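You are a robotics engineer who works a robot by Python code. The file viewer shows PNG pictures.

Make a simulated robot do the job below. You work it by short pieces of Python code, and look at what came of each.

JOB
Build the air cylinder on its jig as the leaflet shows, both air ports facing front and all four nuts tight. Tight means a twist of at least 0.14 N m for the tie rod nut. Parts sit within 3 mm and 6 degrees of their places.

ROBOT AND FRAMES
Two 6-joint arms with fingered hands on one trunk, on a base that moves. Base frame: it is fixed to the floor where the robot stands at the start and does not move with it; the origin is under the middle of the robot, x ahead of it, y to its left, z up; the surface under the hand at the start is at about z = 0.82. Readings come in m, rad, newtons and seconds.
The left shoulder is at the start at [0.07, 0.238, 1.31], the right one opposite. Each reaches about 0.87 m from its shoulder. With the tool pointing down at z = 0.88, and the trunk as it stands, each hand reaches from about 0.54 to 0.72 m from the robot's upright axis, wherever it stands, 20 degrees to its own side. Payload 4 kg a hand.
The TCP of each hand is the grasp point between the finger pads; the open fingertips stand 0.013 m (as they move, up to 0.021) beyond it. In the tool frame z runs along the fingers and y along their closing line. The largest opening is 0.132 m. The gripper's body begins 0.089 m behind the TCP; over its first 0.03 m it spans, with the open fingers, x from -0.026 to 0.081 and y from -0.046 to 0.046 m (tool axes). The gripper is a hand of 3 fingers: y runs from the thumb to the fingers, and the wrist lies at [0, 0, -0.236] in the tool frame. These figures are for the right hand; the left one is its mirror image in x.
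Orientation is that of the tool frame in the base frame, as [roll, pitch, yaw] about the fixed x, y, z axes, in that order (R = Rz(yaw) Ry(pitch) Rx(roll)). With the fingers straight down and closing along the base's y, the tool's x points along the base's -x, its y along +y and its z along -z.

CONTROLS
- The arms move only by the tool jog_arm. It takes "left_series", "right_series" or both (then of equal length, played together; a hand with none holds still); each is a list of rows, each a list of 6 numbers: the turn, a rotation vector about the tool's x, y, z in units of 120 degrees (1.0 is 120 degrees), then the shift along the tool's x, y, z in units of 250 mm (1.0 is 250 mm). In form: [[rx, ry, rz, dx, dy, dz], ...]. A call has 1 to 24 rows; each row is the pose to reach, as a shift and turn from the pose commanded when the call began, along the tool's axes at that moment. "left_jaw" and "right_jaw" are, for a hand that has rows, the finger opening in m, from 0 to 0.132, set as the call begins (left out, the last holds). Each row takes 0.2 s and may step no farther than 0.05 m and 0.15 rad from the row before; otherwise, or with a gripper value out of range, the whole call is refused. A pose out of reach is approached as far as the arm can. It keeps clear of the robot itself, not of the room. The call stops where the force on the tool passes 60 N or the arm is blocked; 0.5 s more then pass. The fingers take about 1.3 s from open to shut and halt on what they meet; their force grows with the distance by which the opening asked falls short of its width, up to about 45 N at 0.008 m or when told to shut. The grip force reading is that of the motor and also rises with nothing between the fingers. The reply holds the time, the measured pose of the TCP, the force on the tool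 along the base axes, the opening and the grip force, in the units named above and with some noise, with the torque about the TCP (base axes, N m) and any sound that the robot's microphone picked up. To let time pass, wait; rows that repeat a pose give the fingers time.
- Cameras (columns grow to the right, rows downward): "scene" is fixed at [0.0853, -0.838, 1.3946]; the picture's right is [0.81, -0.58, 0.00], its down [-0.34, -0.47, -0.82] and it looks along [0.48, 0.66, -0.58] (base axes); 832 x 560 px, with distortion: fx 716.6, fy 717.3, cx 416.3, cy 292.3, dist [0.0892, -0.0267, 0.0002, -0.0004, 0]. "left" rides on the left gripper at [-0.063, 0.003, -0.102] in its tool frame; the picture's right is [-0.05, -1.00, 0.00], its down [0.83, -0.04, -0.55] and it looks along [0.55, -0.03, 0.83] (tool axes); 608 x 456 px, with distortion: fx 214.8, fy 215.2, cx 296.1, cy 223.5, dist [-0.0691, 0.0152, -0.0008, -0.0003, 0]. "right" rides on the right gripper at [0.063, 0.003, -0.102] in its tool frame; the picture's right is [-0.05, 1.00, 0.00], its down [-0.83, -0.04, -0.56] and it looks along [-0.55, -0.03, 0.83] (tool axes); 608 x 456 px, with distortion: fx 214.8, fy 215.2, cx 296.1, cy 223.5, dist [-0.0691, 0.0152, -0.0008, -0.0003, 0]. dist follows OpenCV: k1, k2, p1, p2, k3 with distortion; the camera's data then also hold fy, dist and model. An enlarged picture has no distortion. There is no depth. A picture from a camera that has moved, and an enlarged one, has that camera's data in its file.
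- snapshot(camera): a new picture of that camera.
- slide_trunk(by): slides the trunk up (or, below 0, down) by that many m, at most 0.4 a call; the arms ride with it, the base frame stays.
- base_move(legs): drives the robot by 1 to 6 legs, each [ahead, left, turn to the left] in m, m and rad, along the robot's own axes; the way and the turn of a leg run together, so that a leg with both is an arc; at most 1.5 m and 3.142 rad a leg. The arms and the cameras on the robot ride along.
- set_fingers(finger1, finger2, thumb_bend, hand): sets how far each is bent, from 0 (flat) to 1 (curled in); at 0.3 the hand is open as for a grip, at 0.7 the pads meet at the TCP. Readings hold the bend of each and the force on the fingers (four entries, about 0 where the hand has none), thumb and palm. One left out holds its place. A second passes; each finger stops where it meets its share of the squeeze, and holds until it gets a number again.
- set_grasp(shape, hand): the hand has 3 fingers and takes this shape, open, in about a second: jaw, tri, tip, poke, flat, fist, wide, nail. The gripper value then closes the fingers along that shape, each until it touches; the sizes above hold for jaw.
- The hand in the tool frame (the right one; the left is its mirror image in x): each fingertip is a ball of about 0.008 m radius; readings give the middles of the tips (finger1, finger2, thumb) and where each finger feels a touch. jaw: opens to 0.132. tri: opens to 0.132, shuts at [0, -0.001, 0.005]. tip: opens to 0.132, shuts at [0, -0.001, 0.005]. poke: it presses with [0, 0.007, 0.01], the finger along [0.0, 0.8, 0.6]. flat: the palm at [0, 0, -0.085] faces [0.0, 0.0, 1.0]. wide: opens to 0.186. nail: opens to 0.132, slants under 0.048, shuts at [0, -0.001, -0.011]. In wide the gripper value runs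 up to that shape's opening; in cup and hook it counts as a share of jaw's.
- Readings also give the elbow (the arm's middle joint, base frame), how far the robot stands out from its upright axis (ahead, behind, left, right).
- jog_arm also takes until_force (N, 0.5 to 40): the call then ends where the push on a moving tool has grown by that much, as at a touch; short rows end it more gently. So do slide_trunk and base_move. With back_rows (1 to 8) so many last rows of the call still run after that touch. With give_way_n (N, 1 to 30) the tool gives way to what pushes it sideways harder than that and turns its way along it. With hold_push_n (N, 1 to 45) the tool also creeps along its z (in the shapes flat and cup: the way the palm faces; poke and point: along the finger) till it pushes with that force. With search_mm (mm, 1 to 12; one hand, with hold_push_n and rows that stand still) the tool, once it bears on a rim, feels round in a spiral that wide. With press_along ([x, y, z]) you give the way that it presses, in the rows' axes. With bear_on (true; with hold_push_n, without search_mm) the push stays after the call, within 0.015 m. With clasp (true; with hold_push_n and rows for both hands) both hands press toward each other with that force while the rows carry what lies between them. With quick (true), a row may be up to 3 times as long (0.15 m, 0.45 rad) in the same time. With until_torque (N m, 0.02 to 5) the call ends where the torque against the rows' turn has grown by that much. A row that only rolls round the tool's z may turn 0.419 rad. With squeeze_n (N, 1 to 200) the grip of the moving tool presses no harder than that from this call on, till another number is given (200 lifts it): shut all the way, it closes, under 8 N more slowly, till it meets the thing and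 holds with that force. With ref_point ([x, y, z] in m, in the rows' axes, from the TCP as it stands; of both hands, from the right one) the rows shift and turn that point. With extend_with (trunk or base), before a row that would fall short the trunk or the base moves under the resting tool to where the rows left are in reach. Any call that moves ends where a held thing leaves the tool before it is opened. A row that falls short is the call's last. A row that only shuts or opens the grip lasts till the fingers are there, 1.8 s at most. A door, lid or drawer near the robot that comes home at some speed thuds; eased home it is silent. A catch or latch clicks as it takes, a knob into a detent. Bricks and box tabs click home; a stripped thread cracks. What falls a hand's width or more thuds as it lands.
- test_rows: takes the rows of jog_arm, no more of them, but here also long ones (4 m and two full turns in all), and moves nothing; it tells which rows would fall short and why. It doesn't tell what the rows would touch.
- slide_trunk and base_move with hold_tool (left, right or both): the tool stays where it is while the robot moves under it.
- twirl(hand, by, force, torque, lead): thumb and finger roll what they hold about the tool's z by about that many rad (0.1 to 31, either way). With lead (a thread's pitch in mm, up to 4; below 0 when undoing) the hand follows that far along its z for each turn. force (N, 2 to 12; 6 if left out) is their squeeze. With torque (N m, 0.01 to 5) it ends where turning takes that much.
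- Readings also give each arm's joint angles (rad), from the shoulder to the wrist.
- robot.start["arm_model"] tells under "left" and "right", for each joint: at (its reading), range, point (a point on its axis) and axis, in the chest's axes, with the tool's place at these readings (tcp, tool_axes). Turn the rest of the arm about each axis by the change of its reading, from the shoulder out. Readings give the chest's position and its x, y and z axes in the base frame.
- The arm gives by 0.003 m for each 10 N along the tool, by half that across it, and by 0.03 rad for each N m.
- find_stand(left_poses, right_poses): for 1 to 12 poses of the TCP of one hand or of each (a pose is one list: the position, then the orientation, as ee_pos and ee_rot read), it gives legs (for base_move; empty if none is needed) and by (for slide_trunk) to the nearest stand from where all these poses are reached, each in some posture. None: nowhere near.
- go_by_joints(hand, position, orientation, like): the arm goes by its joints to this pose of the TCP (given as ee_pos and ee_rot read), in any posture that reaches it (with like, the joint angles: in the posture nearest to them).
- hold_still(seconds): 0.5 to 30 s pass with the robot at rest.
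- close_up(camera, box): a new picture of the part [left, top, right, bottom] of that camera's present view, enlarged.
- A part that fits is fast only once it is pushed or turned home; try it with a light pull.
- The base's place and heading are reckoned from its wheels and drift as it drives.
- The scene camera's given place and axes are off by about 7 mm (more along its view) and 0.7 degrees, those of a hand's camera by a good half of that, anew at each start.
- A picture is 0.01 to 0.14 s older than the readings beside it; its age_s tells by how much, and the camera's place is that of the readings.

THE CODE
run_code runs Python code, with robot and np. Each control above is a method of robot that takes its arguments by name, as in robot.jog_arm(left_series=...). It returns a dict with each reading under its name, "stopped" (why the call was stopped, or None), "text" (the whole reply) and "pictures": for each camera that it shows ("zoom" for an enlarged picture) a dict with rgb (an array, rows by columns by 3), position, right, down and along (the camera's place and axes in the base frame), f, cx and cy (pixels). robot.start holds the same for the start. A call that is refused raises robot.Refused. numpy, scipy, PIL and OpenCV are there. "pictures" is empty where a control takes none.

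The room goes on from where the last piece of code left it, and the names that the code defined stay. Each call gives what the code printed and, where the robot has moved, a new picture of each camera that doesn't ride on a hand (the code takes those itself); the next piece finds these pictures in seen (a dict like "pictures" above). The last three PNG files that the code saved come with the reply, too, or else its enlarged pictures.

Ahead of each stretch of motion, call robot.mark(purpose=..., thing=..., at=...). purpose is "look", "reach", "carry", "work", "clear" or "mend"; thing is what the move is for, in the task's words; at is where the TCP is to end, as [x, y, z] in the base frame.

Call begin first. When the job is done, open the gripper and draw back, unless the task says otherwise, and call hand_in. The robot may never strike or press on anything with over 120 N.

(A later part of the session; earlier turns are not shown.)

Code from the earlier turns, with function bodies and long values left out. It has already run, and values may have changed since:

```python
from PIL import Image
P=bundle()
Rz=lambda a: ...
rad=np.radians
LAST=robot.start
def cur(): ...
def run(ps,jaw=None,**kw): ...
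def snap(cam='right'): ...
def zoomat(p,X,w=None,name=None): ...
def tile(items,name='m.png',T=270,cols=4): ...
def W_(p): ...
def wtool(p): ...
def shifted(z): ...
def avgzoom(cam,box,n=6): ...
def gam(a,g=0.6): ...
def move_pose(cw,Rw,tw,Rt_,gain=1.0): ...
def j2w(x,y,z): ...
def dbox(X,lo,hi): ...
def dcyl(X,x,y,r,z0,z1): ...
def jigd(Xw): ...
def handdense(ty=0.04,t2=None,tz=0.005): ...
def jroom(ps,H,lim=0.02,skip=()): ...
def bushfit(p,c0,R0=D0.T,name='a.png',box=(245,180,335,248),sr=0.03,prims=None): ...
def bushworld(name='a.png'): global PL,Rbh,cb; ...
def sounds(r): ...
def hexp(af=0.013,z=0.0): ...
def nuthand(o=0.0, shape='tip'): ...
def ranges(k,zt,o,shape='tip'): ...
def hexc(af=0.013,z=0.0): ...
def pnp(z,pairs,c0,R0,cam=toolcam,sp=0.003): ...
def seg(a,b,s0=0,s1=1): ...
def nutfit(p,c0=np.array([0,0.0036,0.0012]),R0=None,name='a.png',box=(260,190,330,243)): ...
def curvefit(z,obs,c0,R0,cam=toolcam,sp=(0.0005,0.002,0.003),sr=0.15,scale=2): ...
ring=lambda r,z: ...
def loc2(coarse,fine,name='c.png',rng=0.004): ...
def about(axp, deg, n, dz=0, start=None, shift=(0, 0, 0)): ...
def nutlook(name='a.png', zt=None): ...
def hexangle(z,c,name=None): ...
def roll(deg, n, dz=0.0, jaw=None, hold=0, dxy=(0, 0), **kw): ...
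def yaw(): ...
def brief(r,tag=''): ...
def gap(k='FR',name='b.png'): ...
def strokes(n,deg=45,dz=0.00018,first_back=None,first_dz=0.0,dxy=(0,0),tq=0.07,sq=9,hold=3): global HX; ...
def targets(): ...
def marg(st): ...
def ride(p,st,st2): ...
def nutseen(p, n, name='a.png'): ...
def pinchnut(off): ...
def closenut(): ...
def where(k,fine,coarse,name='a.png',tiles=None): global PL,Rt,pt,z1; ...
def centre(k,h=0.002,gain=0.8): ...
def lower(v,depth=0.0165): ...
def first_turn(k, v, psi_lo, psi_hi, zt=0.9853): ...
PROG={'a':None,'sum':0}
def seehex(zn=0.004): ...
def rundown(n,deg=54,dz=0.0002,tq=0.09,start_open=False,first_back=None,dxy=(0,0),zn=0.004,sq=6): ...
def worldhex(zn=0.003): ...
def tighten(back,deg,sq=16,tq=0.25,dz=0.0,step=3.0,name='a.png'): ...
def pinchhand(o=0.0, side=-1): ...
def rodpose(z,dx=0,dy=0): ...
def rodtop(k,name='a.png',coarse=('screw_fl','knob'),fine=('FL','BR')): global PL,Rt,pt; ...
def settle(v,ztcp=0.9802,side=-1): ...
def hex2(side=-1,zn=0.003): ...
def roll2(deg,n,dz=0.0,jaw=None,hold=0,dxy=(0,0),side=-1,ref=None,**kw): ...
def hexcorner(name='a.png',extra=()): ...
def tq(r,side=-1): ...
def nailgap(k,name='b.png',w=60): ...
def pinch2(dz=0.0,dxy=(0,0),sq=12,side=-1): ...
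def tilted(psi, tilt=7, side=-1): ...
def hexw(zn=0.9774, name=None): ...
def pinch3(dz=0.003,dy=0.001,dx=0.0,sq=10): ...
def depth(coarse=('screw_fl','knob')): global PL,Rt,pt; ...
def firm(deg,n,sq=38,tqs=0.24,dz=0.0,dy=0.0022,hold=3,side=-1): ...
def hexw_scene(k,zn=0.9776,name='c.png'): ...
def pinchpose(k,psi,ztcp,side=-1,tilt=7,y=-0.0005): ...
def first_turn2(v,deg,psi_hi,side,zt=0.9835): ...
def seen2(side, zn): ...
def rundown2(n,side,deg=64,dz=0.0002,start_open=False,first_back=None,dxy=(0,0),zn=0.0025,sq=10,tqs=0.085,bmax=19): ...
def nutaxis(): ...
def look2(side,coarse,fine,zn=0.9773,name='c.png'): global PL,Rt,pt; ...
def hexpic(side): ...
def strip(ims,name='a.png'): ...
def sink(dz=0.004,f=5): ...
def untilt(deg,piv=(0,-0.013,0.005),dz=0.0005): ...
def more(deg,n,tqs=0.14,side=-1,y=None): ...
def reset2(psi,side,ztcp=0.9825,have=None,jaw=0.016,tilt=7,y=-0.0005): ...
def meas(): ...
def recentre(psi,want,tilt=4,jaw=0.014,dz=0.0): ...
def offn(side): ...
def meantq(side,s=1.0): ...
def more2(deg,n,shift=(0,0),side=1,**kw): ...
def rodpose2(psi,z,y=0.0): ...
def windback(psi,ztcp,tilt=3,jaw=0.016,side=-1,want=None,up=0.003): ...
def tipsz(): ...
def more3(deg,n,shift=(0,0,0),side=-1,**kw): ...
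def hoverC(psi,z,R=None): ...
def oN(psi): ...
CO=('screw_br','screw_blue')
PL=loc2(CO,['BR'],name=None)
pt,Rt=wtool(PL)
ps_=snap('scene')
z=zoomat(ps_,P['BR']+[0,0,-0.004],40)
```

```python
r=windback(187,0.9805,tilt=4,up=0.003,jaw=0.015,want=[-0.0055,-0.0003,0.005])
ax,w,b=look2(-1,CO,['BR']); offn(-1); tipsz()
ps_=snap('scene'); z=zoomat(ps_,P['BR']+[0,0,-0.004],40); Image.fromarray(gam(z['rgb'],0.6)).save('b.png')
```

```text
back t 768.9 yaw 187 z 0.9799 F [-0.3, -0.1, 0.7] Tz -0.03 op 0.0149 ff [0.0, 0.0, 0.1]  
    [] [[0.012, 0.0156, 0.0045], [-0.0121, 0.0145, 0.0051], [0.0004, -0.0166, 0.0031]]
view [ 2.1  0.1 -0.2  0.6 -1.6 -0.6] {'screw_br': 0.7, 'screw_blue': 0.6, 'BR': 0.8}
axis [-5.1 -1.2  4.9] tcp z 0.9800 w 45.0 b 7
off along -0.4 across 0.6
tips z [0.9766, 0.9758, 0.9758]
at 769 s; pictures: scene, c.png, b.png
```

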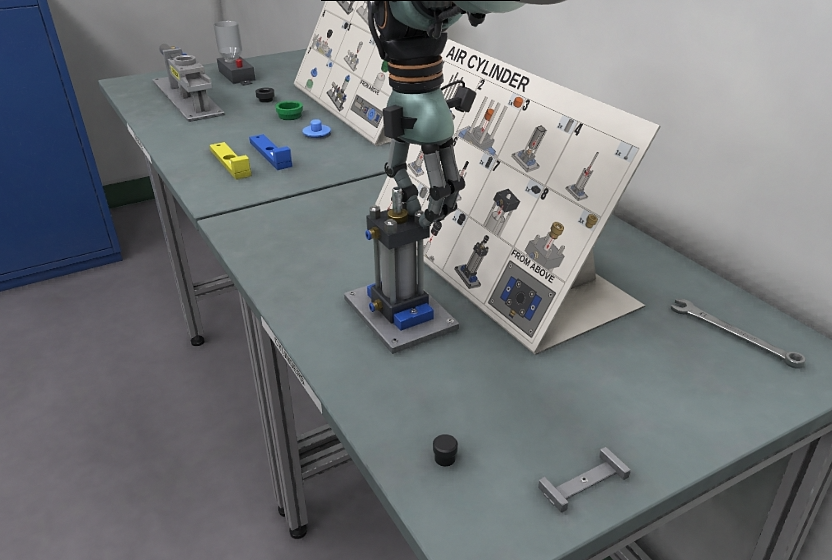

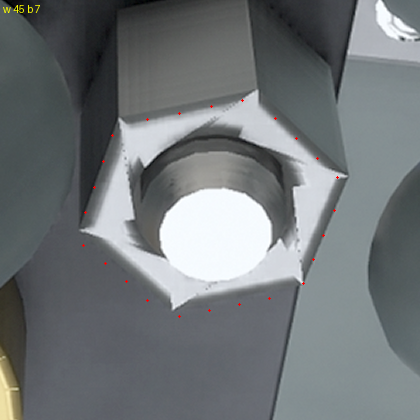

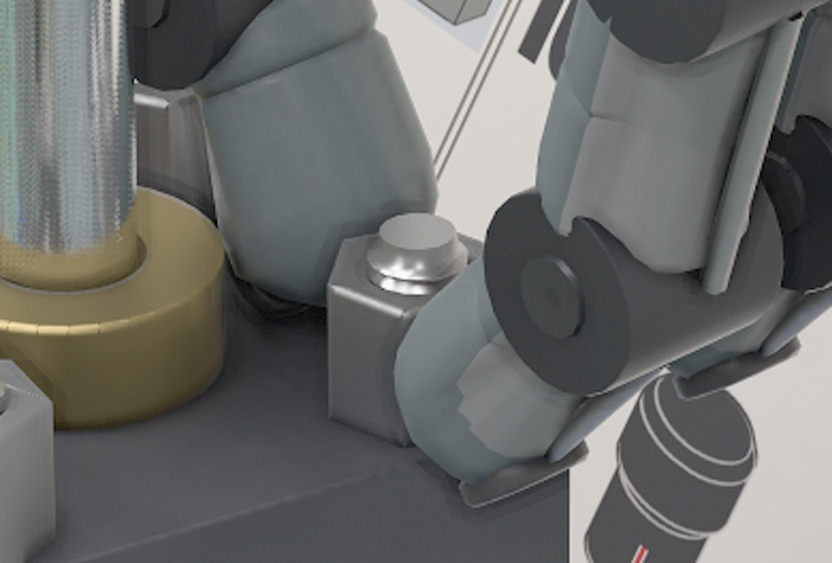

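```python
p,R=cur(); h=R@np.array([0.0004,0,0]); h[2]=0
r=run([(p+h,R)]*3,jaw=0.002,squeeze_n=4); brief(r,'close'); print(sounds(r),r['right_fingertips'])
ax,w,b=look2(-1,CO,['BR']); offn(-1); tipsz()
```

```text
close t 770.3 yaw 186 z 0.9798 F [-0.5, 0.3, -1.2] Tz 0.02 op 0.0027 ff [0.1, 2.4, 3.3]  
['right_touch: [-, [-0.0091, 0.0051, 0.0048], [-0.0017, -0.0059, 0.004]]'] [[0.0118, 0.0041, 0.0035], [-0.0123, 0.0094, 0.0062], [0.0008, -0.012, 0.0033]]
view [ 2.   0.1 -0.2  0.5 -1.6 -0.6] {'screw_br': 0.7, 'screw_blue': 0.5, 'BR': 0.8}
axis [-5.2 -0.8  4.9] tcp z 0.9800 w 46.0 b 8
off along 0.2 across 0.7
tips z [0.9768, 0.9744, 0.9759]
at 770 s; pictures: scene, c.png
```

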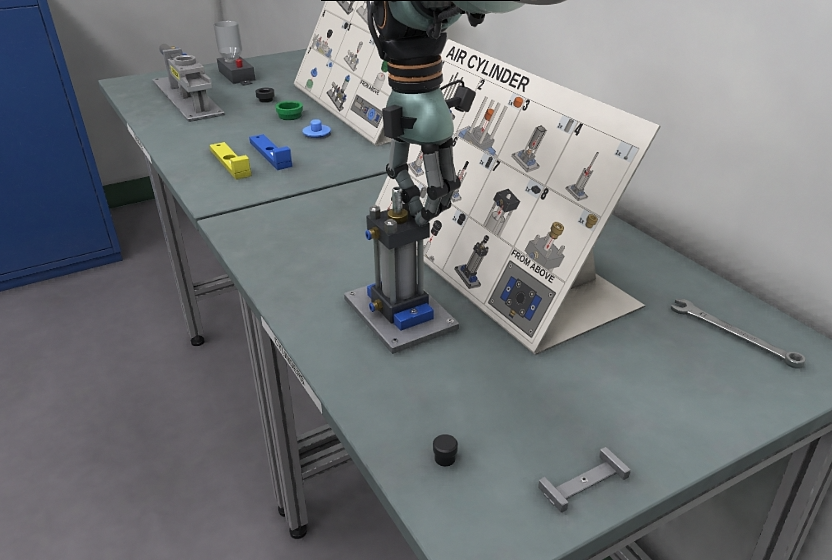

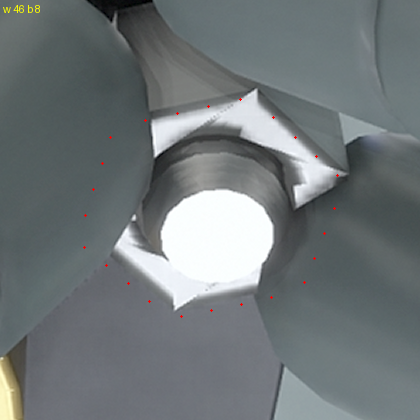

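```python
def firm2(deg,n,shift,sq=30,tqs=0.26,hold=3):
    p,R=cur(); h=R@np.array([shift[0],shift[1],0]); h[2]=-shift[2]; c=p+R@np.array([-0.006,0.0005,0.005])
    ps=[(p+h*min(1,(i+1)/2),R) for i in range(hold)]+[(c+Rz(rad(-deg*(i+1)/n))@(p+h-c),Rz(rad(-deg*(i+1)/n))@R) for i in range(n)]
    r=run(ps,squeeze_n=sq,until_torque=tqs); brief(r,'turn'); print('   ',sounds(r),r['right_fingertips'],'tq %.3f'%tq(r,-1),'F tool',np.round(cur()[1].T@np.array(r['right_force']),1)); return r
r=firm2(12,3,(0.0009,0.0012,0.0016),sq=30)
ax,w,b=look2(-1,CO,['BR']); offn(-1); tipsz()
```

```text
turn t 771.8 yaw 175 z 0.9798 F [-0.2, 5.8, 0.3] Tz 0.11 op 0.0012 ff [0.0, 16.9, 27.3]  
    ['right_touch: [-, [-0.01, 0.0056, 0.0046], [0.0003, -0.005, 0.0033]]'] [[0.0113, -0.0046, 0.0005], [-0.0121, 0.0092, 0.0055], [0.0005, -0.0097, 0.0028]] tq 0.146 F tool [-0.7 -5.7 -0.6]
view [ 0.9 -0.5 -0.3 -1.  -1.  -0.3] {'screw_br': 0.5, 'screw_blue': 0.4, 'BR': 0.3}
axis [-5.4  0.3  5. ] tcp z 0.9791 w 34.0 b 7
off along 0.3 across 0.6
tips z [0.9784, 0.9742, 0.9758]
at 772 s; pictures: scene, c.png
```

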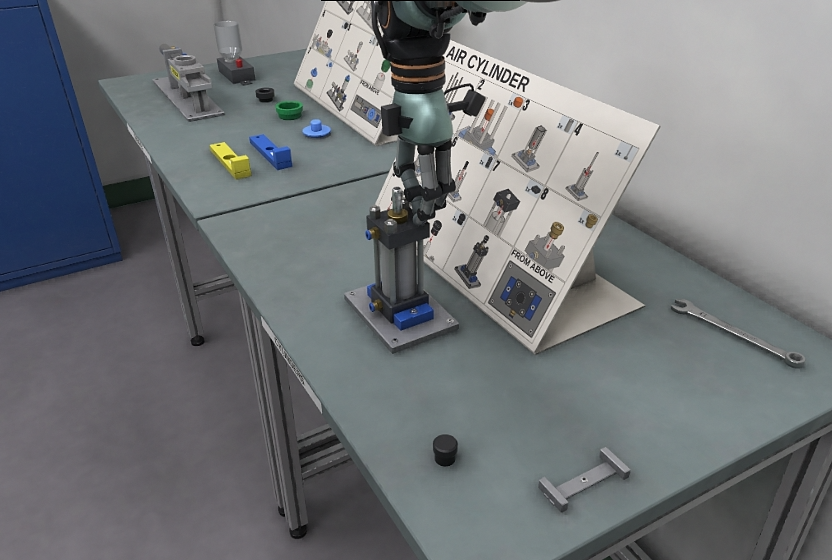

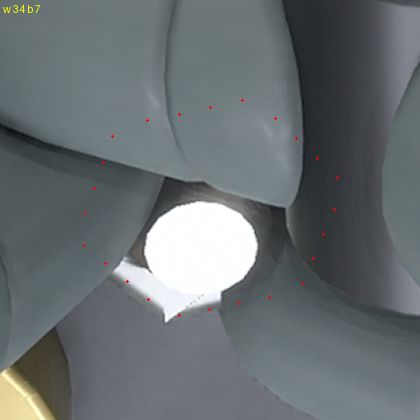

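```python
r=more3(13,3,shift=(0.0005,0.0004,0.0008),squeeze_n=34,until_torque=0.17)
ax,w,b=look2(-1,CO,['BR']); offn(-1); tipsz()
```

```text
turn t 772.9 yaw 162 z 0.9795 F [-3.8, 9.2, 1.5] Tz 0.01 op 0.0007 ff [0.0, 22.6, 30.7]  
    ['right_touch: [-, [-0.0081, 0.0075, 0.0081], [0.0011, -0.0043, 0.0029]]'] [[0.0122, -0.0062, 0.0006], [-0.0118, 0.0083, 0.005], [0.0001, -0.0094, 0.0032]] tq 0.055 F tool [-6.5 -7.4 -2. ]
view [ 0.9 -0.9 -0.6 -1.3 -0.6 -0.4] {'screw_br': 0.9, 'screw_blue': 0.4, 'BR': 0.6}
axis [-3.   1.2  5.1] tcp z 0.9782 w 34.0 b 20
off along -0.1 across 3.3
tips z [0.9772, 0.9736, 0.9744]
at 773 s; pictures: scene, c.png
```

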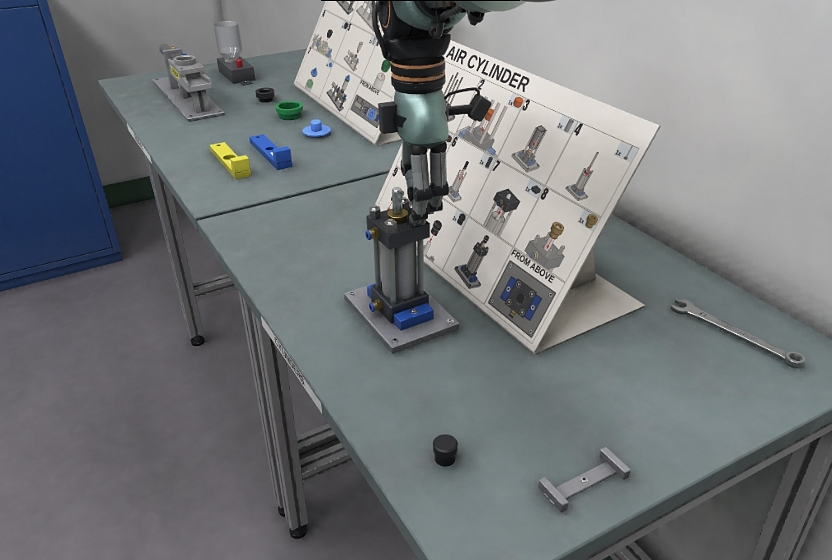

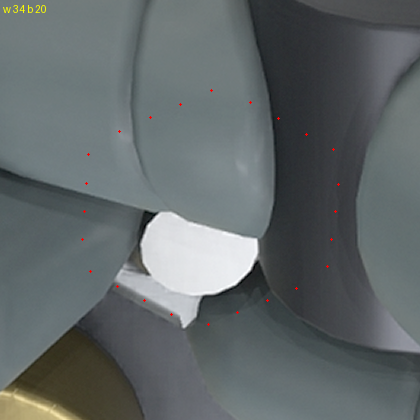

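```python
robot.mark(purpose='mend',thing='tie rod nut',at=[float(x) for x in cur()[0]])
p,R=cur(); h=R@np.array([0,-0.002,0]); h[2]=0
r=run([(p+h*0.6,R),(p+h+[0,0,0.001],R),(p+h+[0,0,0.003],R)],jaw=0.015,squeeze_n=5); brief(r,'open'); print(sounds(r),r['right_fingertips'])
ax,w,b=look2(-1,CO,['BR']); offn(-1); tipsz()
ps_=snap('scene'); z=zoomat(ps_,P['BR']+[0,0,-0.004],40); Image.fromarray(gam(z['rgb'],0.6)).save('b.png')
```

```text
open t 774.6 yaw 162 z 0.9825 F [-0.1, -0.1, -0.3] Tz -0.03 op 0.0141 ff [0.0, 0.0, 0.0]  
[] [[0.0117, 0.0149, 0.0046], [-0.0122, 0.0156, 0.0059], [-0.0004, -0.0161, 0.004]]
view [ 0.6 -0.1 -0.3  0.5 -0.7 -0.2] {'screw_br': 0.4, 'screw_blue': 0.3, 'BR': 0.6}
axis [-7.5  0.2  5. ] tcp z 0.9801 w 33.0 b 20
off along 0.8 across -1.0
tips z [0.9766, 0.9751, 0.9751]
at 775 s; pictures: scene, c.png, b.png
```

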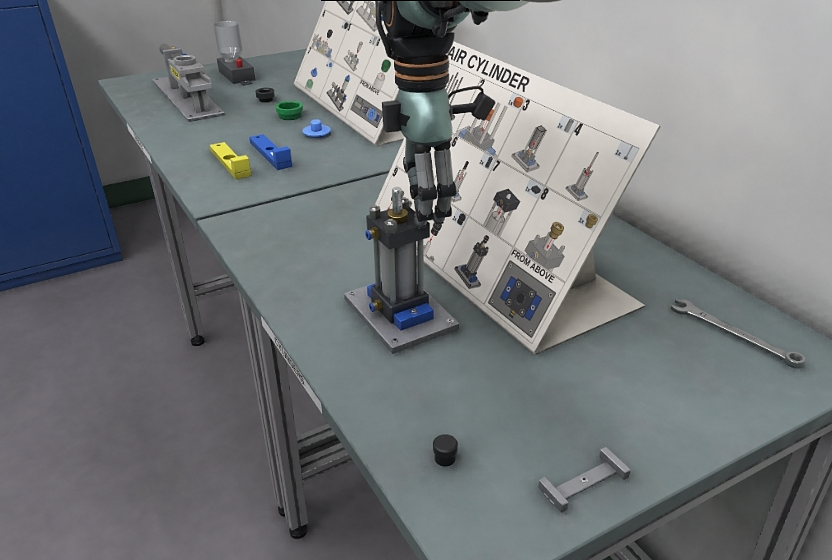

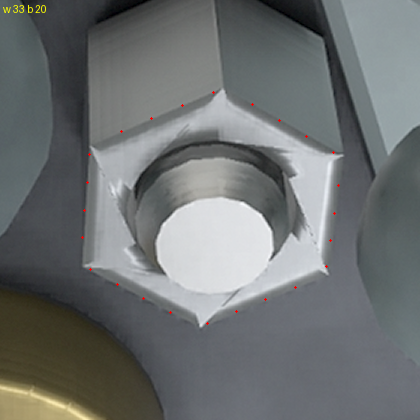

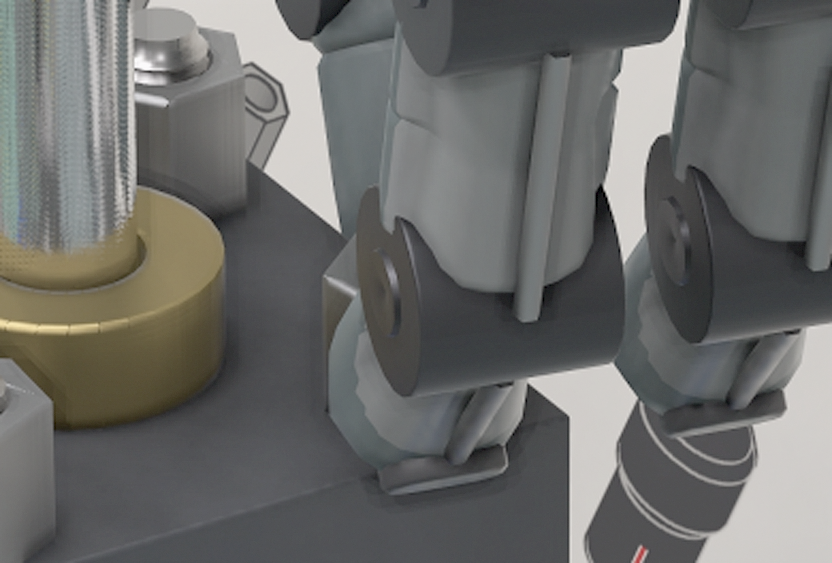

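```python
r=windback(179.5,0.9808,tilt=5,up=0.001,jaw=None,want=[-0.0064,-0.0003,0.005])
ax,w,b=look2(-1,CO,['BR']); offn(-1); tipsz()
```

```text
back t 775.8 yaw 179 z 0.9802 F [0.3, 0.4, -0.2] Tz -0.03 op 0.0141 ff [0.0, 0.1, 0.0]  
    [] [[0.0117, 0.0149, 0.0046], [-0.0122, 0.0156, 0.0059], [-0.0004, -0.0161, 0.004]]
view [ 1.4 -0.1 -0.1 -0.3 -1.2 -0.7] {'screw_br': 0.7, 'screw_blue': 0.4, 'BR': 0.5}
axis [-6.7 -0.8  5. ] tcp z 0.9802 w 34.0 b 4
off along -0.4 across -0.6
tips z [0.9768, 0.9757, 0.9748]
at 776 s; pictures: scene, c.png
```

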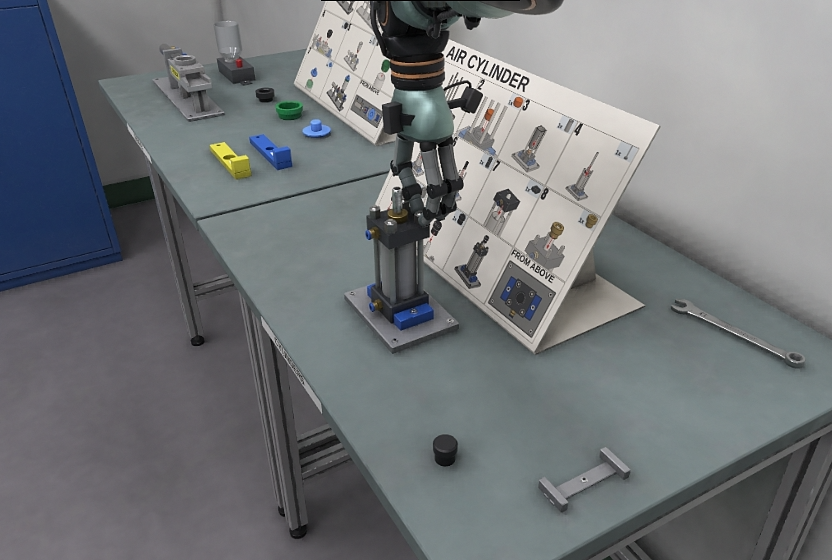

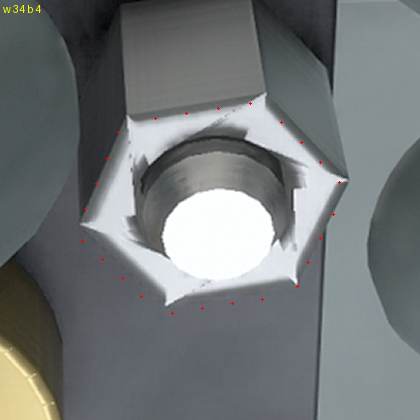

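```python
robot.mark(purpose='work',thing='tie rod nut',at=[float(x) for x in cur()[0]])
p,R=cur()
r=run([(p,R)]*3,jaw=0.002,squeeze_n=4); brief(r,'close'); print(sounds(r),r['right_fingertips'])
ax,w,b=look2(-1,CO,['BR']); offn(-1); tipsz()
```

```text
close t 777.1 yaw 179 z 0.9801 F [1.5, 0.1, 0.0] Tz 0.01 op 0.0053 ff [0.0, 2.3, 2.4]  
['right_touch: [-, [-0.0096, 0.0067, 0.0045], [-0.0033, -0.0063, 0.0042]]'] [[0.012, 0.0062, 0.0047], [-0.0116, 0.0119, 0.0054], [0.0006, -0.0117, 0.0044]]
view [ 1.4 -0.1 -0.1 -0.2 -1.3 -0.7] {'screw_br': 0.6, 'screw_blue': 0.4, 'BR': 0.5}
axis [-6.7 -0.6  5. ] tcp z 0.9800 w 35.0 b 5
off along -0.1 across -1.4
tips z [0.9758, 0.9757, 0.9746]
at 777 s; pictures: scene, c.png
```

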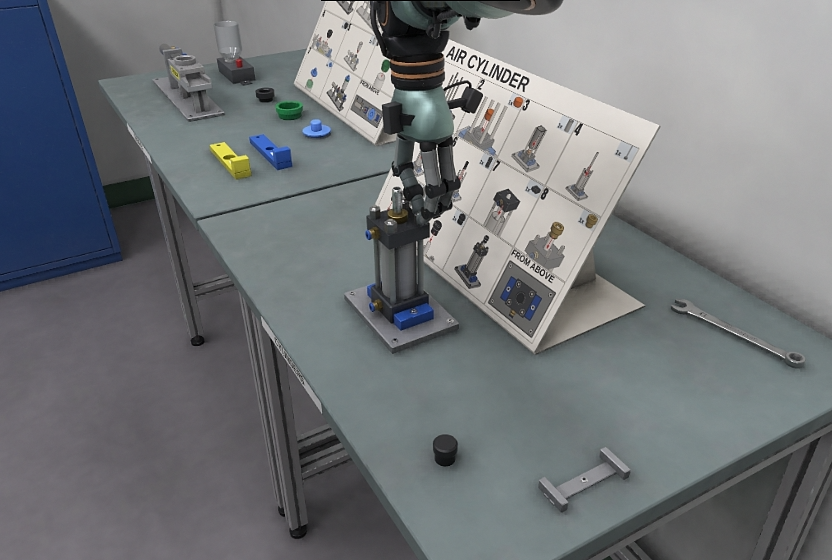

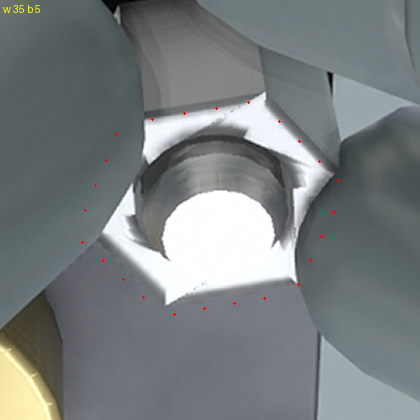

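```python
r=firm2(12,3,(-0.0005,0.0008,0.0008),sq=32,tqs=0.28)
ax,w,b=look2(-1,CO,['BR']); offn(-1); tipsz()
```

```text
turn t 778.6 yaw 167 z 0.9860 F [1.8, 2.1, 10.4] Tz 0.05 op 0.0039 ff [0.2, 18.5, 28.2]  
    ['right_touch: [-, [-0.0086, 0.0061, 0.0113], [-0.001, -0.0056, 0.007]]'] [[0.0123, -0.0044, -0.0002], [-0.0112, 0.0081, 0.0036], [0.0008, -0.0069, 0.0009]] tq 0.064 F tool [  1.3  -1.6 -10.6]
view [ 0.2 -0.2 -0.  -1.2 -1.2 -0. ] {'screw_br': 0.3, 'screw_blue': 0.3, 'BR': 0.5}
axis [-6.6  0.   5. ] tcp z 0.9836 w 55.0 b -24
off along 0.4 across -1.5
tips z [0.9835, 0.9807, 0.9822]
at 779 s; pictures: scene, c.png
```

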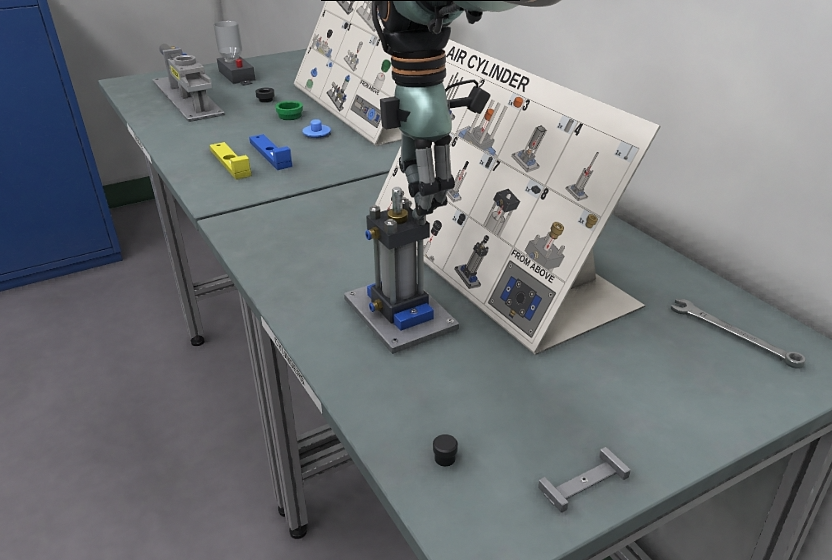

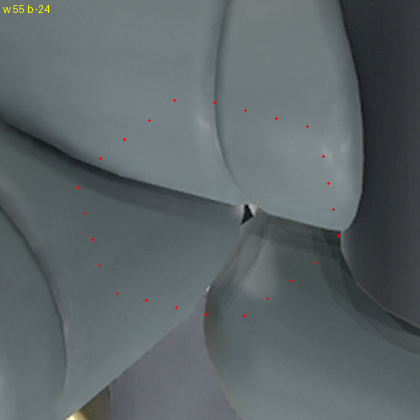

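```python
robot.mark(purpose='mend',thing='tie rod nut',at=[float(x) for x in cur()[0]])
p,R=cur(); c=p+R@np.array([-0.0064,0,0.005])
def rot_(d,dz): Q=Rz(rad(d)); return (c+Q@(p-c)+[0,0,dz],Q@R)
r=run([rot_(0,0.002),rot_(0,0.003),rot_(6,0.003),rot_(11,0.002)],jaw=0.015,squeeze_n=5); brief(r,'open'); print(sounds(r),r['right_fingertips'])
ax,w,b=look2(-1,CO,['BR','BL']); offn(-1); tipsz()
ps_=snap('scene'); z=zoomat(ps_,P['BR']+[0,0,-0.004],40); Image.fromarray(gam(z['rgb'],0.6)).save('b.png')
```

```text
open t 779.9 yaw 178 z 0.9814 F [-0.4, -0.2, -0.5] Tz 0.0 op 0.0148 ff [0.0, 0.0, 0.0]  
[] [[0.0118, 0.0152, 0.0051], [-0.0118, 0.0161, 0.0045], [0.0004, -0.0186, 0.0035]]
view [ 1.3 -0.6 -0.6 -1.  -1.2  0.1] {'screw_br': 0.5, 'screw_blue': 0.6, 'BR': 0.6, 'BL': 4.8}
axis [-6.2 -1.6  4.9] tcp z 0.9813 w 34.0 b 4
off along -0.2 across -0.6
tips z [0.9775, 0.9783, 0.9763]
at 780 s; pictures: scene, c.png, b.png
```

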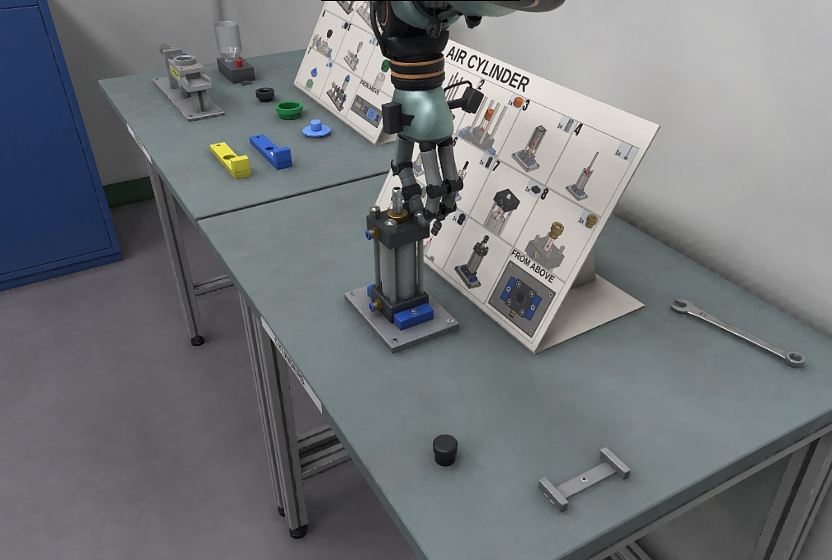

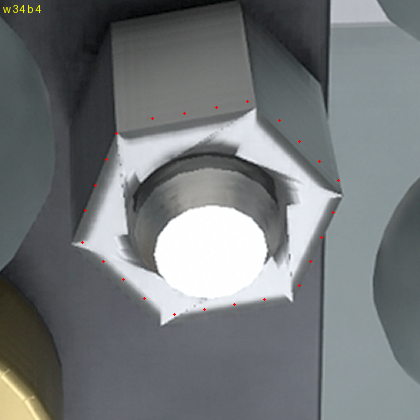

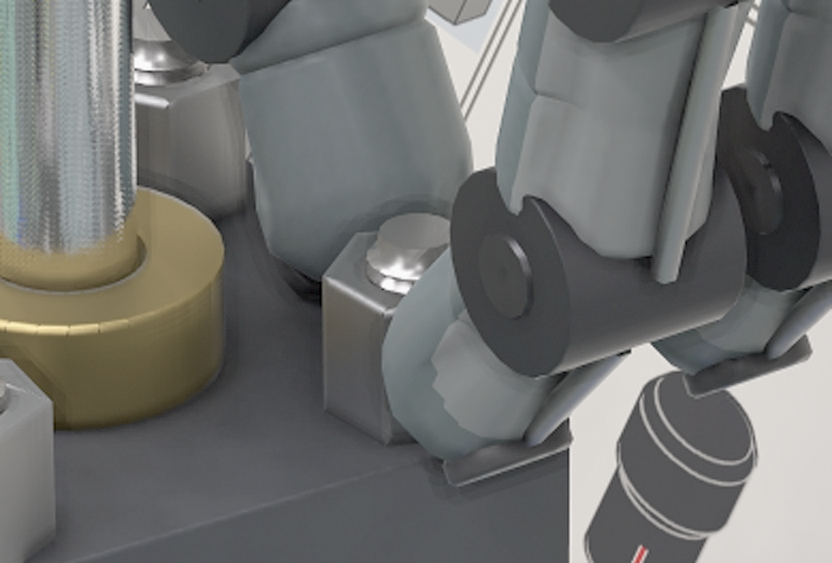

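```python
robot.mark(purpose='work',thing='tie rod nut',at=[float(x) for x in cur()[0]+[0,0,-0.002]])
p,R=cur(); c=p+R@nutaxis(); Rg=tilted(179.5,3.5); g=c-Rg@np.array([-0.0061,-0.0007,0.005]); g[2]=p[2]-0.0011
r=run([(g,Rg),(g,Rg)]); brief(r,'down')
p,R=cur()
r=run([(p,R),(p,R),(p+[0,0,-0.0007],R),(p+[0,0,-0.0015],R),(p+[0,0,-0.0015],R)],jaw=0.002,squeeze_n=4); brief(r,'close'); print(sounds(r),r['right_fingertips'])
ax,w,b=look2(-1,CO,['BR']); offn(-1); tipsz()
ps_=snap('scene'); z=zoomat(ps_,P['BR']+[0,0,-0.004],40); Image.fromarray(gam(z['rgb'],0.6)).save('b.png')
```

```text
down t 780.4 yaw 179 z 0.9811 F [0.6, 0.3, 0.0] Tz -0.01 op 0.0149 ff [0.0, 0.0, 0.0]  
close t 781.8 yaw 179 z 0.9799 F [-0.4, 0.5, 0.6] Tz 0.04 op 0.0042 ff [0.0, 3.4, 3.4]  
['right_touch: [-, [-0.009, 0.0072, 0.0052], [-0.0025, -0.0055, 0.004]]'] [[0.0117, 0.0059, 0.0042], [-0.0121, 0.012, 0.0062], [-0.0004, -0.0121, 0.0043]]
view [ 0.7 -0.4 -0.2 -0.7 -0.3 -0.3] {'screw_br': 0.3, 'screw_blue': 0.4, 'BR': 0.4}
axis [-6.2  0.3  5. ] tcp z 0.9798 w 35.0 b 4
off along 0.3 across 0.2
tips z [0.9759, 0.9743, 0.9748]
at 782 s; pictures: scene, c.png, b.png
```

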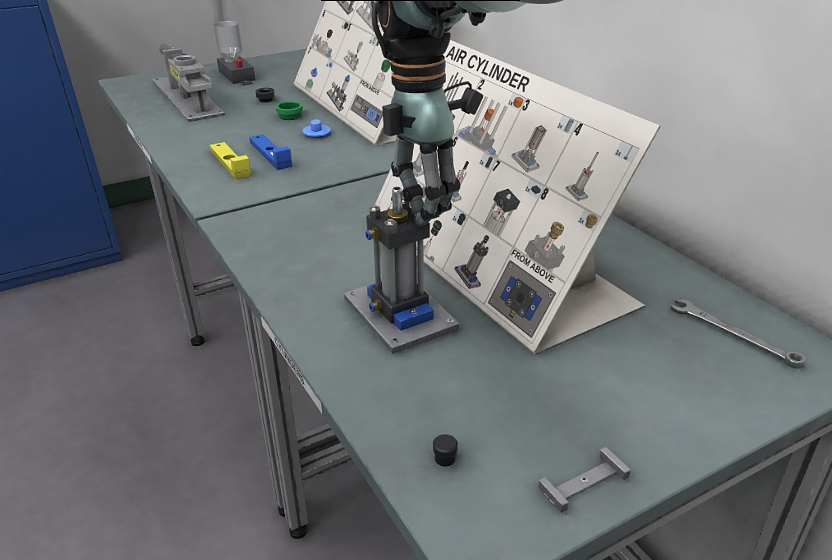

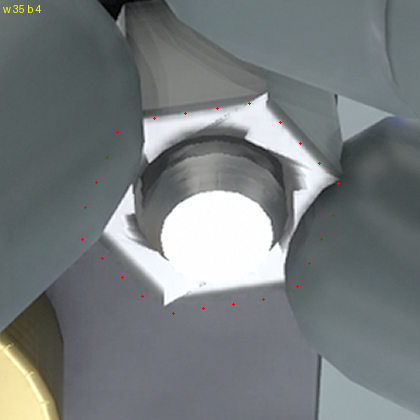

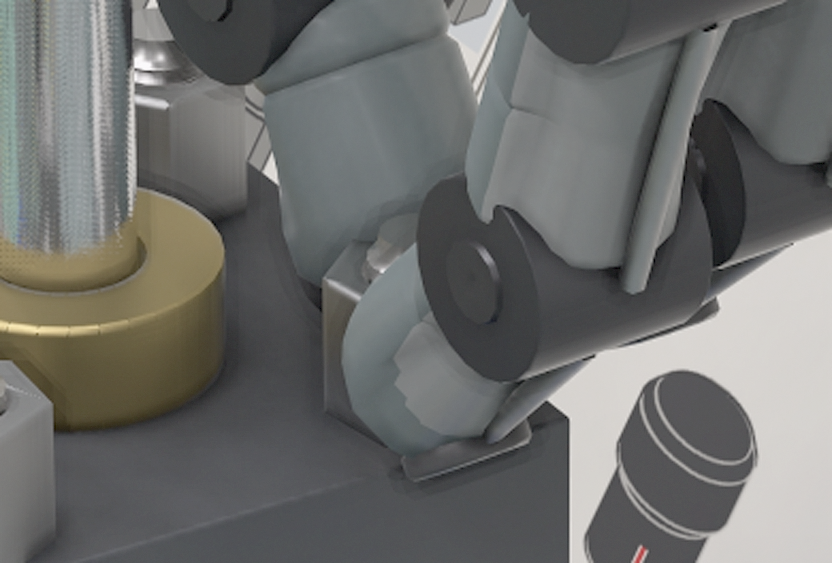

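```python
r=firm2(4,1,(0.001,0.0007,0.0016),sq=20,tqs=0.28)
ax,w,b=look2(-1,CO,['BR']); offn(-1); tipsz()
```

```text
turn t 783.1 yaw 175 z 0.9799 F [-1.2, 3.3, 2.4] Tz 0.06 op 0.0032 ff [0.0, 12.0, 17.0]  
    ['right_touch: [-, [-0.01, 0.0072, 0.0055], [-0.0006, -0.0031, 0.0029]]'] [[0.0117, -0.0024, 0.0005], [-0.0111, 0.012, 0.0048], [0.0012, -0.0101, 0.0028]] tq 0.081 F tool [-1.5 -3.  -2.6]
view [ 0.6 -0.7 -0.4 -0.7 -1.2 -0.1] {'screw_br': 0.7, 'screw_blue': 0.3, 'BR': 0.3}
axis [-6.7  1.1  5. ] tcp z 0.9792 w 33.0 b 6
off along 1.0 across -1.5
tips z [0.9786, 0.9751, 0.9758]
at 783 s; pictures: scene, c.png
```

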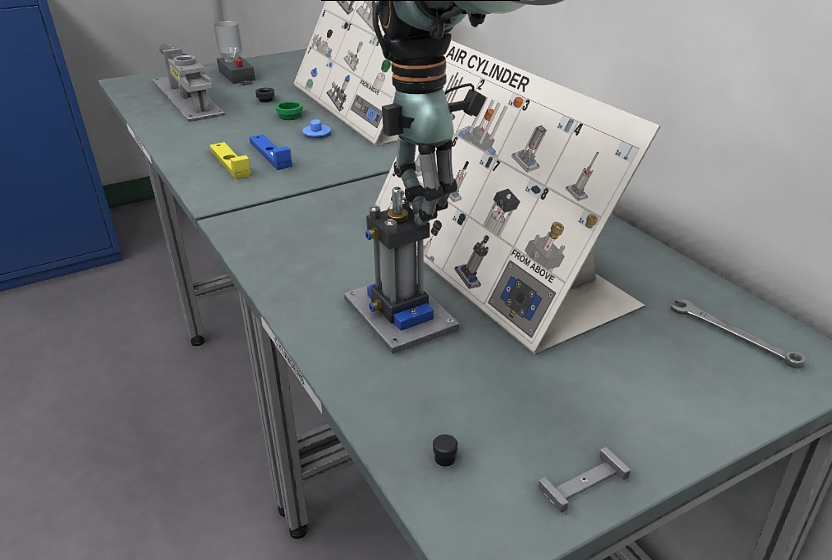

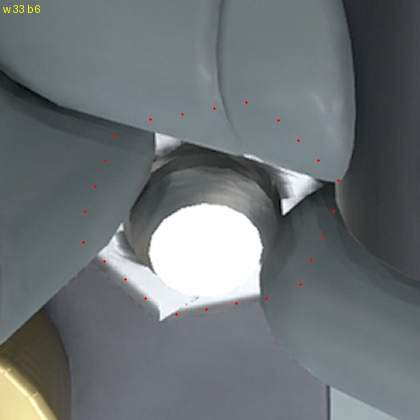

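```python
r=more3(10,4,shift=(0.0,0.001,0.001),squeeze_n=32,until_torque=0.22)
ax,w,b=look2(-1,CO,['BR']); offn(-1); tipsz()
```

```text
turn t 784.1 yaw 166 z 0.9792 F [0.6, 4.6, 2.2] Tz 0.15 op 0.0028 ff [0.0, 19.4, 28.8]  
    ['right_touch: [-, [-0.0099, 0.0068, 0.0053], [0.0001, -0.004, 0.0034]]'] [[0.0122, -0.0057, 0.0002], [-0.0111, 0.012, 0.0048], [0.0004, -0.0094, 0.0027]] tq 0.182 F tool [-0.6 -4.5 -2.4]
view [ 0.6 -0.1 -0.1 -0.5 -1.2 -0.2] {'screw_br': 0.3, 'screw_blue': 0.5, 'BR': 0.3}
axis [-7.7  1.1  5.1] tcp z 0.9795 w 31.0 b 14
off along 1.0 across -2.2
tips z [0.979, 0.9754, 0.9764]
at 784 s; pictures: scene, c.png
```

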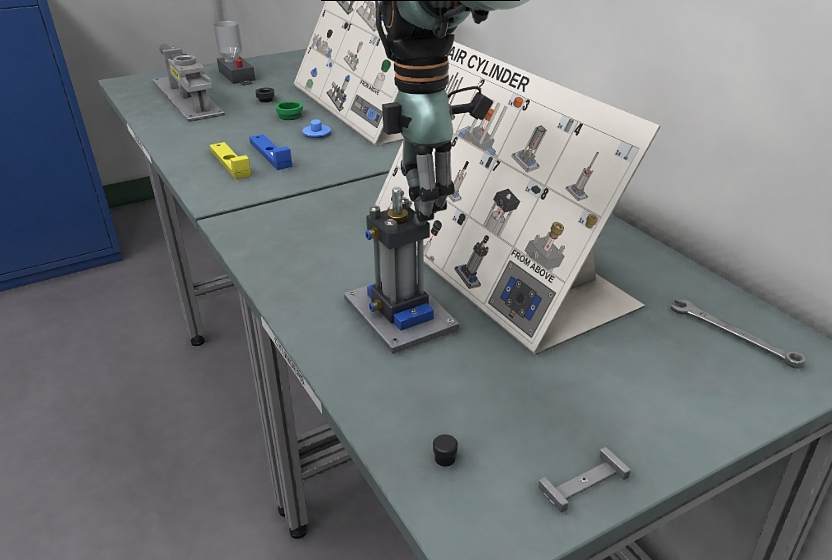

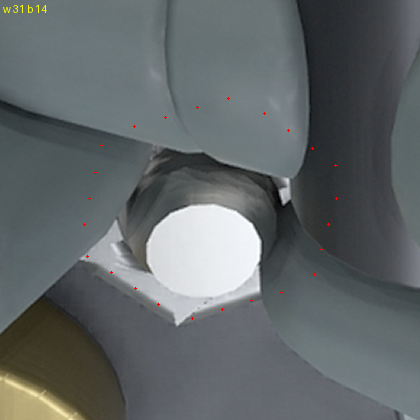

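```python
r=more3(7,4,shift=(-0.0015,0.0002,0.0008),squeeze_n=36,until_torque=0.15)
r=meantq(-1,0.5)
ax,w,b=look2(-1,CO,['BR']); offn(-1); tipsz()
```

```text
turn t 785.1 yaw 158 z 0.9782 F [5.6, 3.0, 4.1] Tz 0.09 op 0.0014 ff [0.1, 18.9, 36.6]  
    ['right_touch: [-, [-0.0109, 0.0072, 0.0044], [-0.003, -0.0041, 0.0048]]'] [[0.0129, -0.0086, -0.0027], [-0.0121, 0.0098, 0.0048], [-0.0001, -0.0046, 0.0013]] tq 0.122 F tool [ 4.1 -4.6 -4.4]
mean F [5.8 2.7 2.8] T [0.14 0.03 0.14] about nut 0.170 clock 785.6 [[0.0129, -0.0086, -0.0027], [-0.0121, 0.0098, 0.0048], [-0.0001, -0.0046, 0.0013]] [0.0, 19.0, 0.0, 0.1, 36.9, 0.1]
view [ 0.8 -0.5 -0.3 -1.8 -0.9 -0.3] {'screw_br': 0.3, 'screw_blue': 0.5, 'BR': 0.2}
axis [-10.    0.7   5. ] tcp z 0.9778 w 41.0 b -29
off along 1.1 across -4.2
tips z [0.98, 0.9735, 0.9763]
at 786 s; pictures: scene, c.png
```

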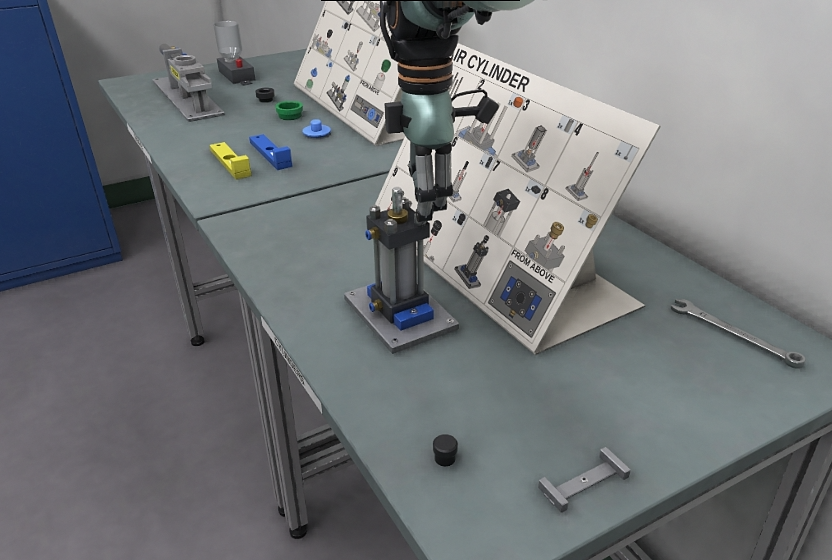

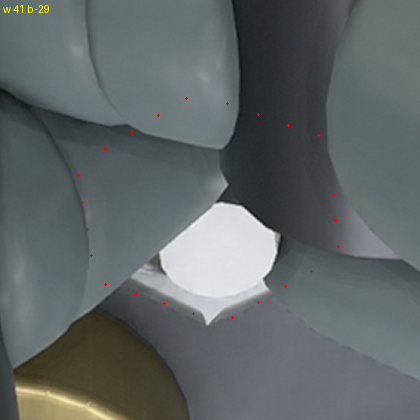

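```python
robot.mark(purpose='clear',thing='tie rod nut',at=[float(x) for x in cur()[0]+[0,0,0.004]])
p,R=cur(); h=R@np.array([0,-0.0015,0]); h[2]=0
r=run([(p+h*0.6+[0,0,0.001],R),(p+h+[0,0,0.002],R),(p+h+[0,0,0.005],R)],jaw=0.016,squeeze_n=5); brief(r,'open'); print(sounds(r),r['right_fingertips'])
ax,w,b=look2(-1,CO,['BR']); offn(-1); tipsz()
ps_=snap('scene')
for k in ('BR','FR','FL','BL'): print(k,hexw_scene(k,name='a.png'))
```

```text
open t 786.6 yaw 158 z 0.9813 F [-0.1, 0.1, 0.7] Tz 0.01 op 0.0178 ff [0.1, 0.0, 0.1]  
[] [[0.0123, 0.0095, 0.004], [-0.0119, 0.0158, 0.005], [-0.0001, -0.018, 0.0045]]
view [ 1.1 -0.3 -0.2 -1.1 -0.2 -0.8] {'screw_br': 0.5, 'screw_blue': 0.6, 'BR': 0.7}
axis [-6.4 -0.5  5. ] tcp z 0.9796 w 32.0 b 22
off along 0.7 across -0.2
tips z [0.9762, 0.9755, 0.974]
BR (np.float64(49.0), array([9., 2.]))
FR (np.float64(21.0), array([0., 9.]))
FL (np.float64(2.0), array([2., 8.]))
BL (np.float64(1.0), array([ 2., 10.]))
at 787 s; pictures: scene, c.png, a.png
```

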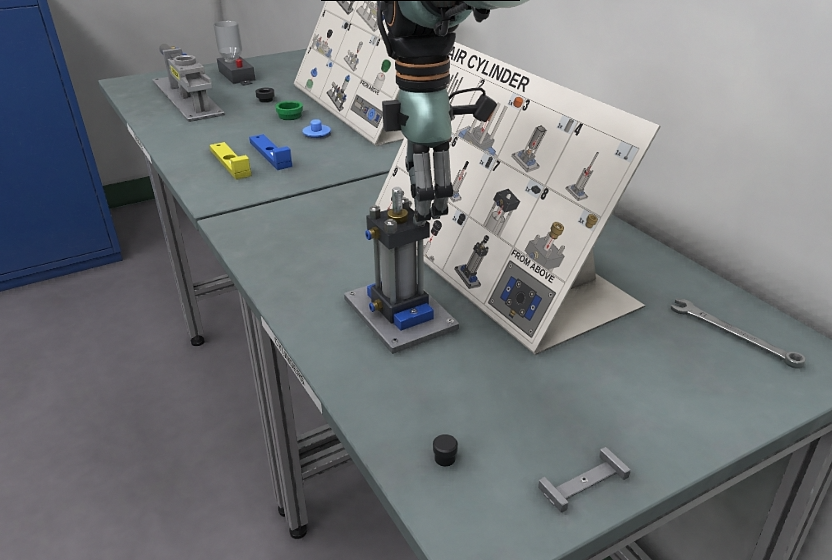

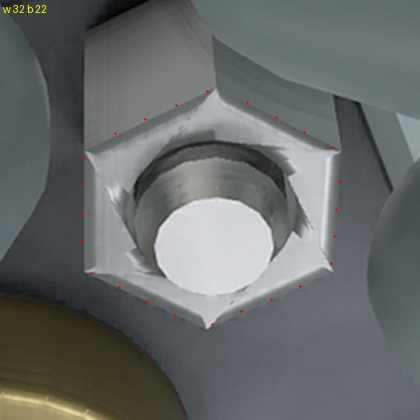

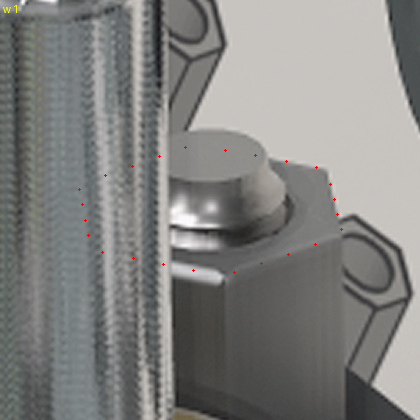

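```python
def offn(side):
    t=np.array(LAST['right_fingertips']); f=np.array([side*0.012,t[0 if side>0 else 1][1]]); th=np.array([0,t[2][1]]); u=(f-th)/np.linalg.norm(f-th); n=np.array([u[1],-u[0]]); a=nutaxis()[:2]-(f+th)/2
    print('off along',round(a@u*1e3,1),'across',round(a@n*1e3,1)); return a@u,a@n
robot.mark(purpose='mend',thing='tie rod nut',at=[float(x) for x in cur()[0]])
r=windback(174,0.9795,tilt=5,up=0.001,jaw=None,want=[-0.0059,-0.0004,0.005])
ax,w,b=look2(-1,CO,['BR'],zn=0.9768); offn(-1); tipsz()
```

```text
back t 787.7 yaw 174 z 0.9825 F [0.2, 0.3, 0.7] Tz -0.02 op 0.0163 ff [0.0, 0.1, 0.0]  
    [] [[0.012, 0.0151, 0.0046], [-0.0119, 0.0158, 0.005], [0.0007, -0.0174, 0.0032]]
view [ 1.2 -0.6 -0.4 -0.5 -1.2 -0.4] {'screw_br': 0.7, 'screw_blue': 0.4, 'BR': 0.5}
axis [-6.3 -0.2  4.9] tcp z 0.9801 w 33.0 b 8
off along 0.7 across -0.0
tips z [0.977, 0.9765, 0.9754]
at 788 s; pictures: scene, c.png
```

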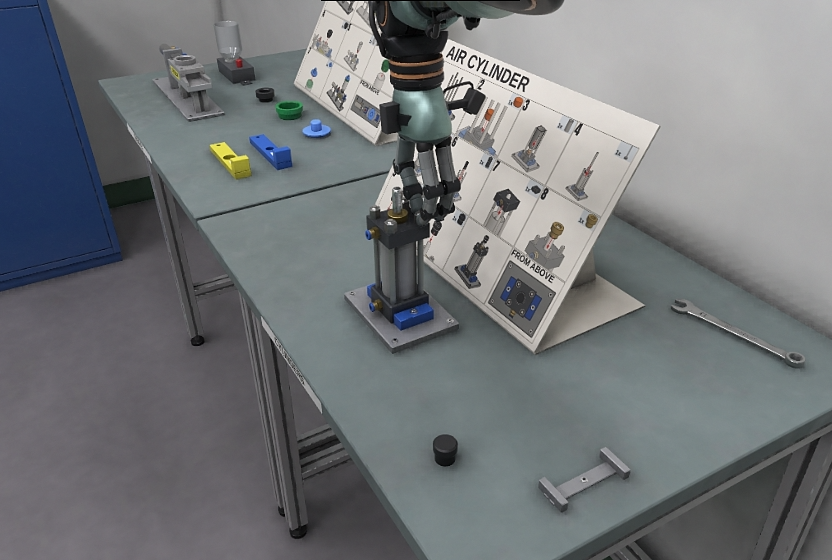

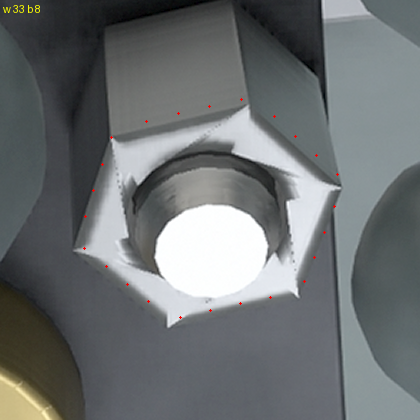

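```python
robot.mark(purpose='work',thing='tie rod nut',at=[float(x) for x in cur()[0]+[0,0,-0.002]])
p,R=cur(); h=R@np.array([-0.0003,0,0]); h[2]=0
r=run([(p+h+[0,0,-0.0004],R),(p+h+[0,0,-0.0008],R),(p+h+[0,0,-0.0014],R),(p+h+[0,0,-0.002],R),(p+h+[0,0,-0.002],R)],jaw=0.002,squeeze_n=4); brief(r,'close'); print(sounds(r),r['right_fingertips'])
ax,w,b=look2(-1,CO,['BR'],zn=0.9768); offn(-1); tipsz()
ps_=snap('scene'); z=zoomat(ps_,P['BR']+[0,0,-0.004],40); Image.fromarray(gam(z['rgb'],0.6)).save('b.png')
```

```text
close t 789.6 yaw 173 z 0.9805 F [1.4, 1.4, 0.1] Tz -0.01 op 0.0033 ff [0.0, 0.4, 1.6]  
['right_touch: [-, [-0.0104, 0.0053, 0.0042], [-0.002, -0.0064, 0.0044]]'] [[0.0122, 0.0059, 0.0039], [-0.0116, 0.01, 0.005], [-0.0004, -0.01, 0.0042]]
view [-0.1 -0.2 -0.1  0.   0.7 -0.1] {'screw_br': 0.1, 'screw_blue': 0.3, 'BR': 0.5}
axis [-6.  -0.9  4.9] tcp z 0.9794 w 35.0 b 10
off along -0.8 across -0.5
tips z [0.9761, 0.9752, 0.9743]
at 790 s; pictures: scene, c.png, b.png
```

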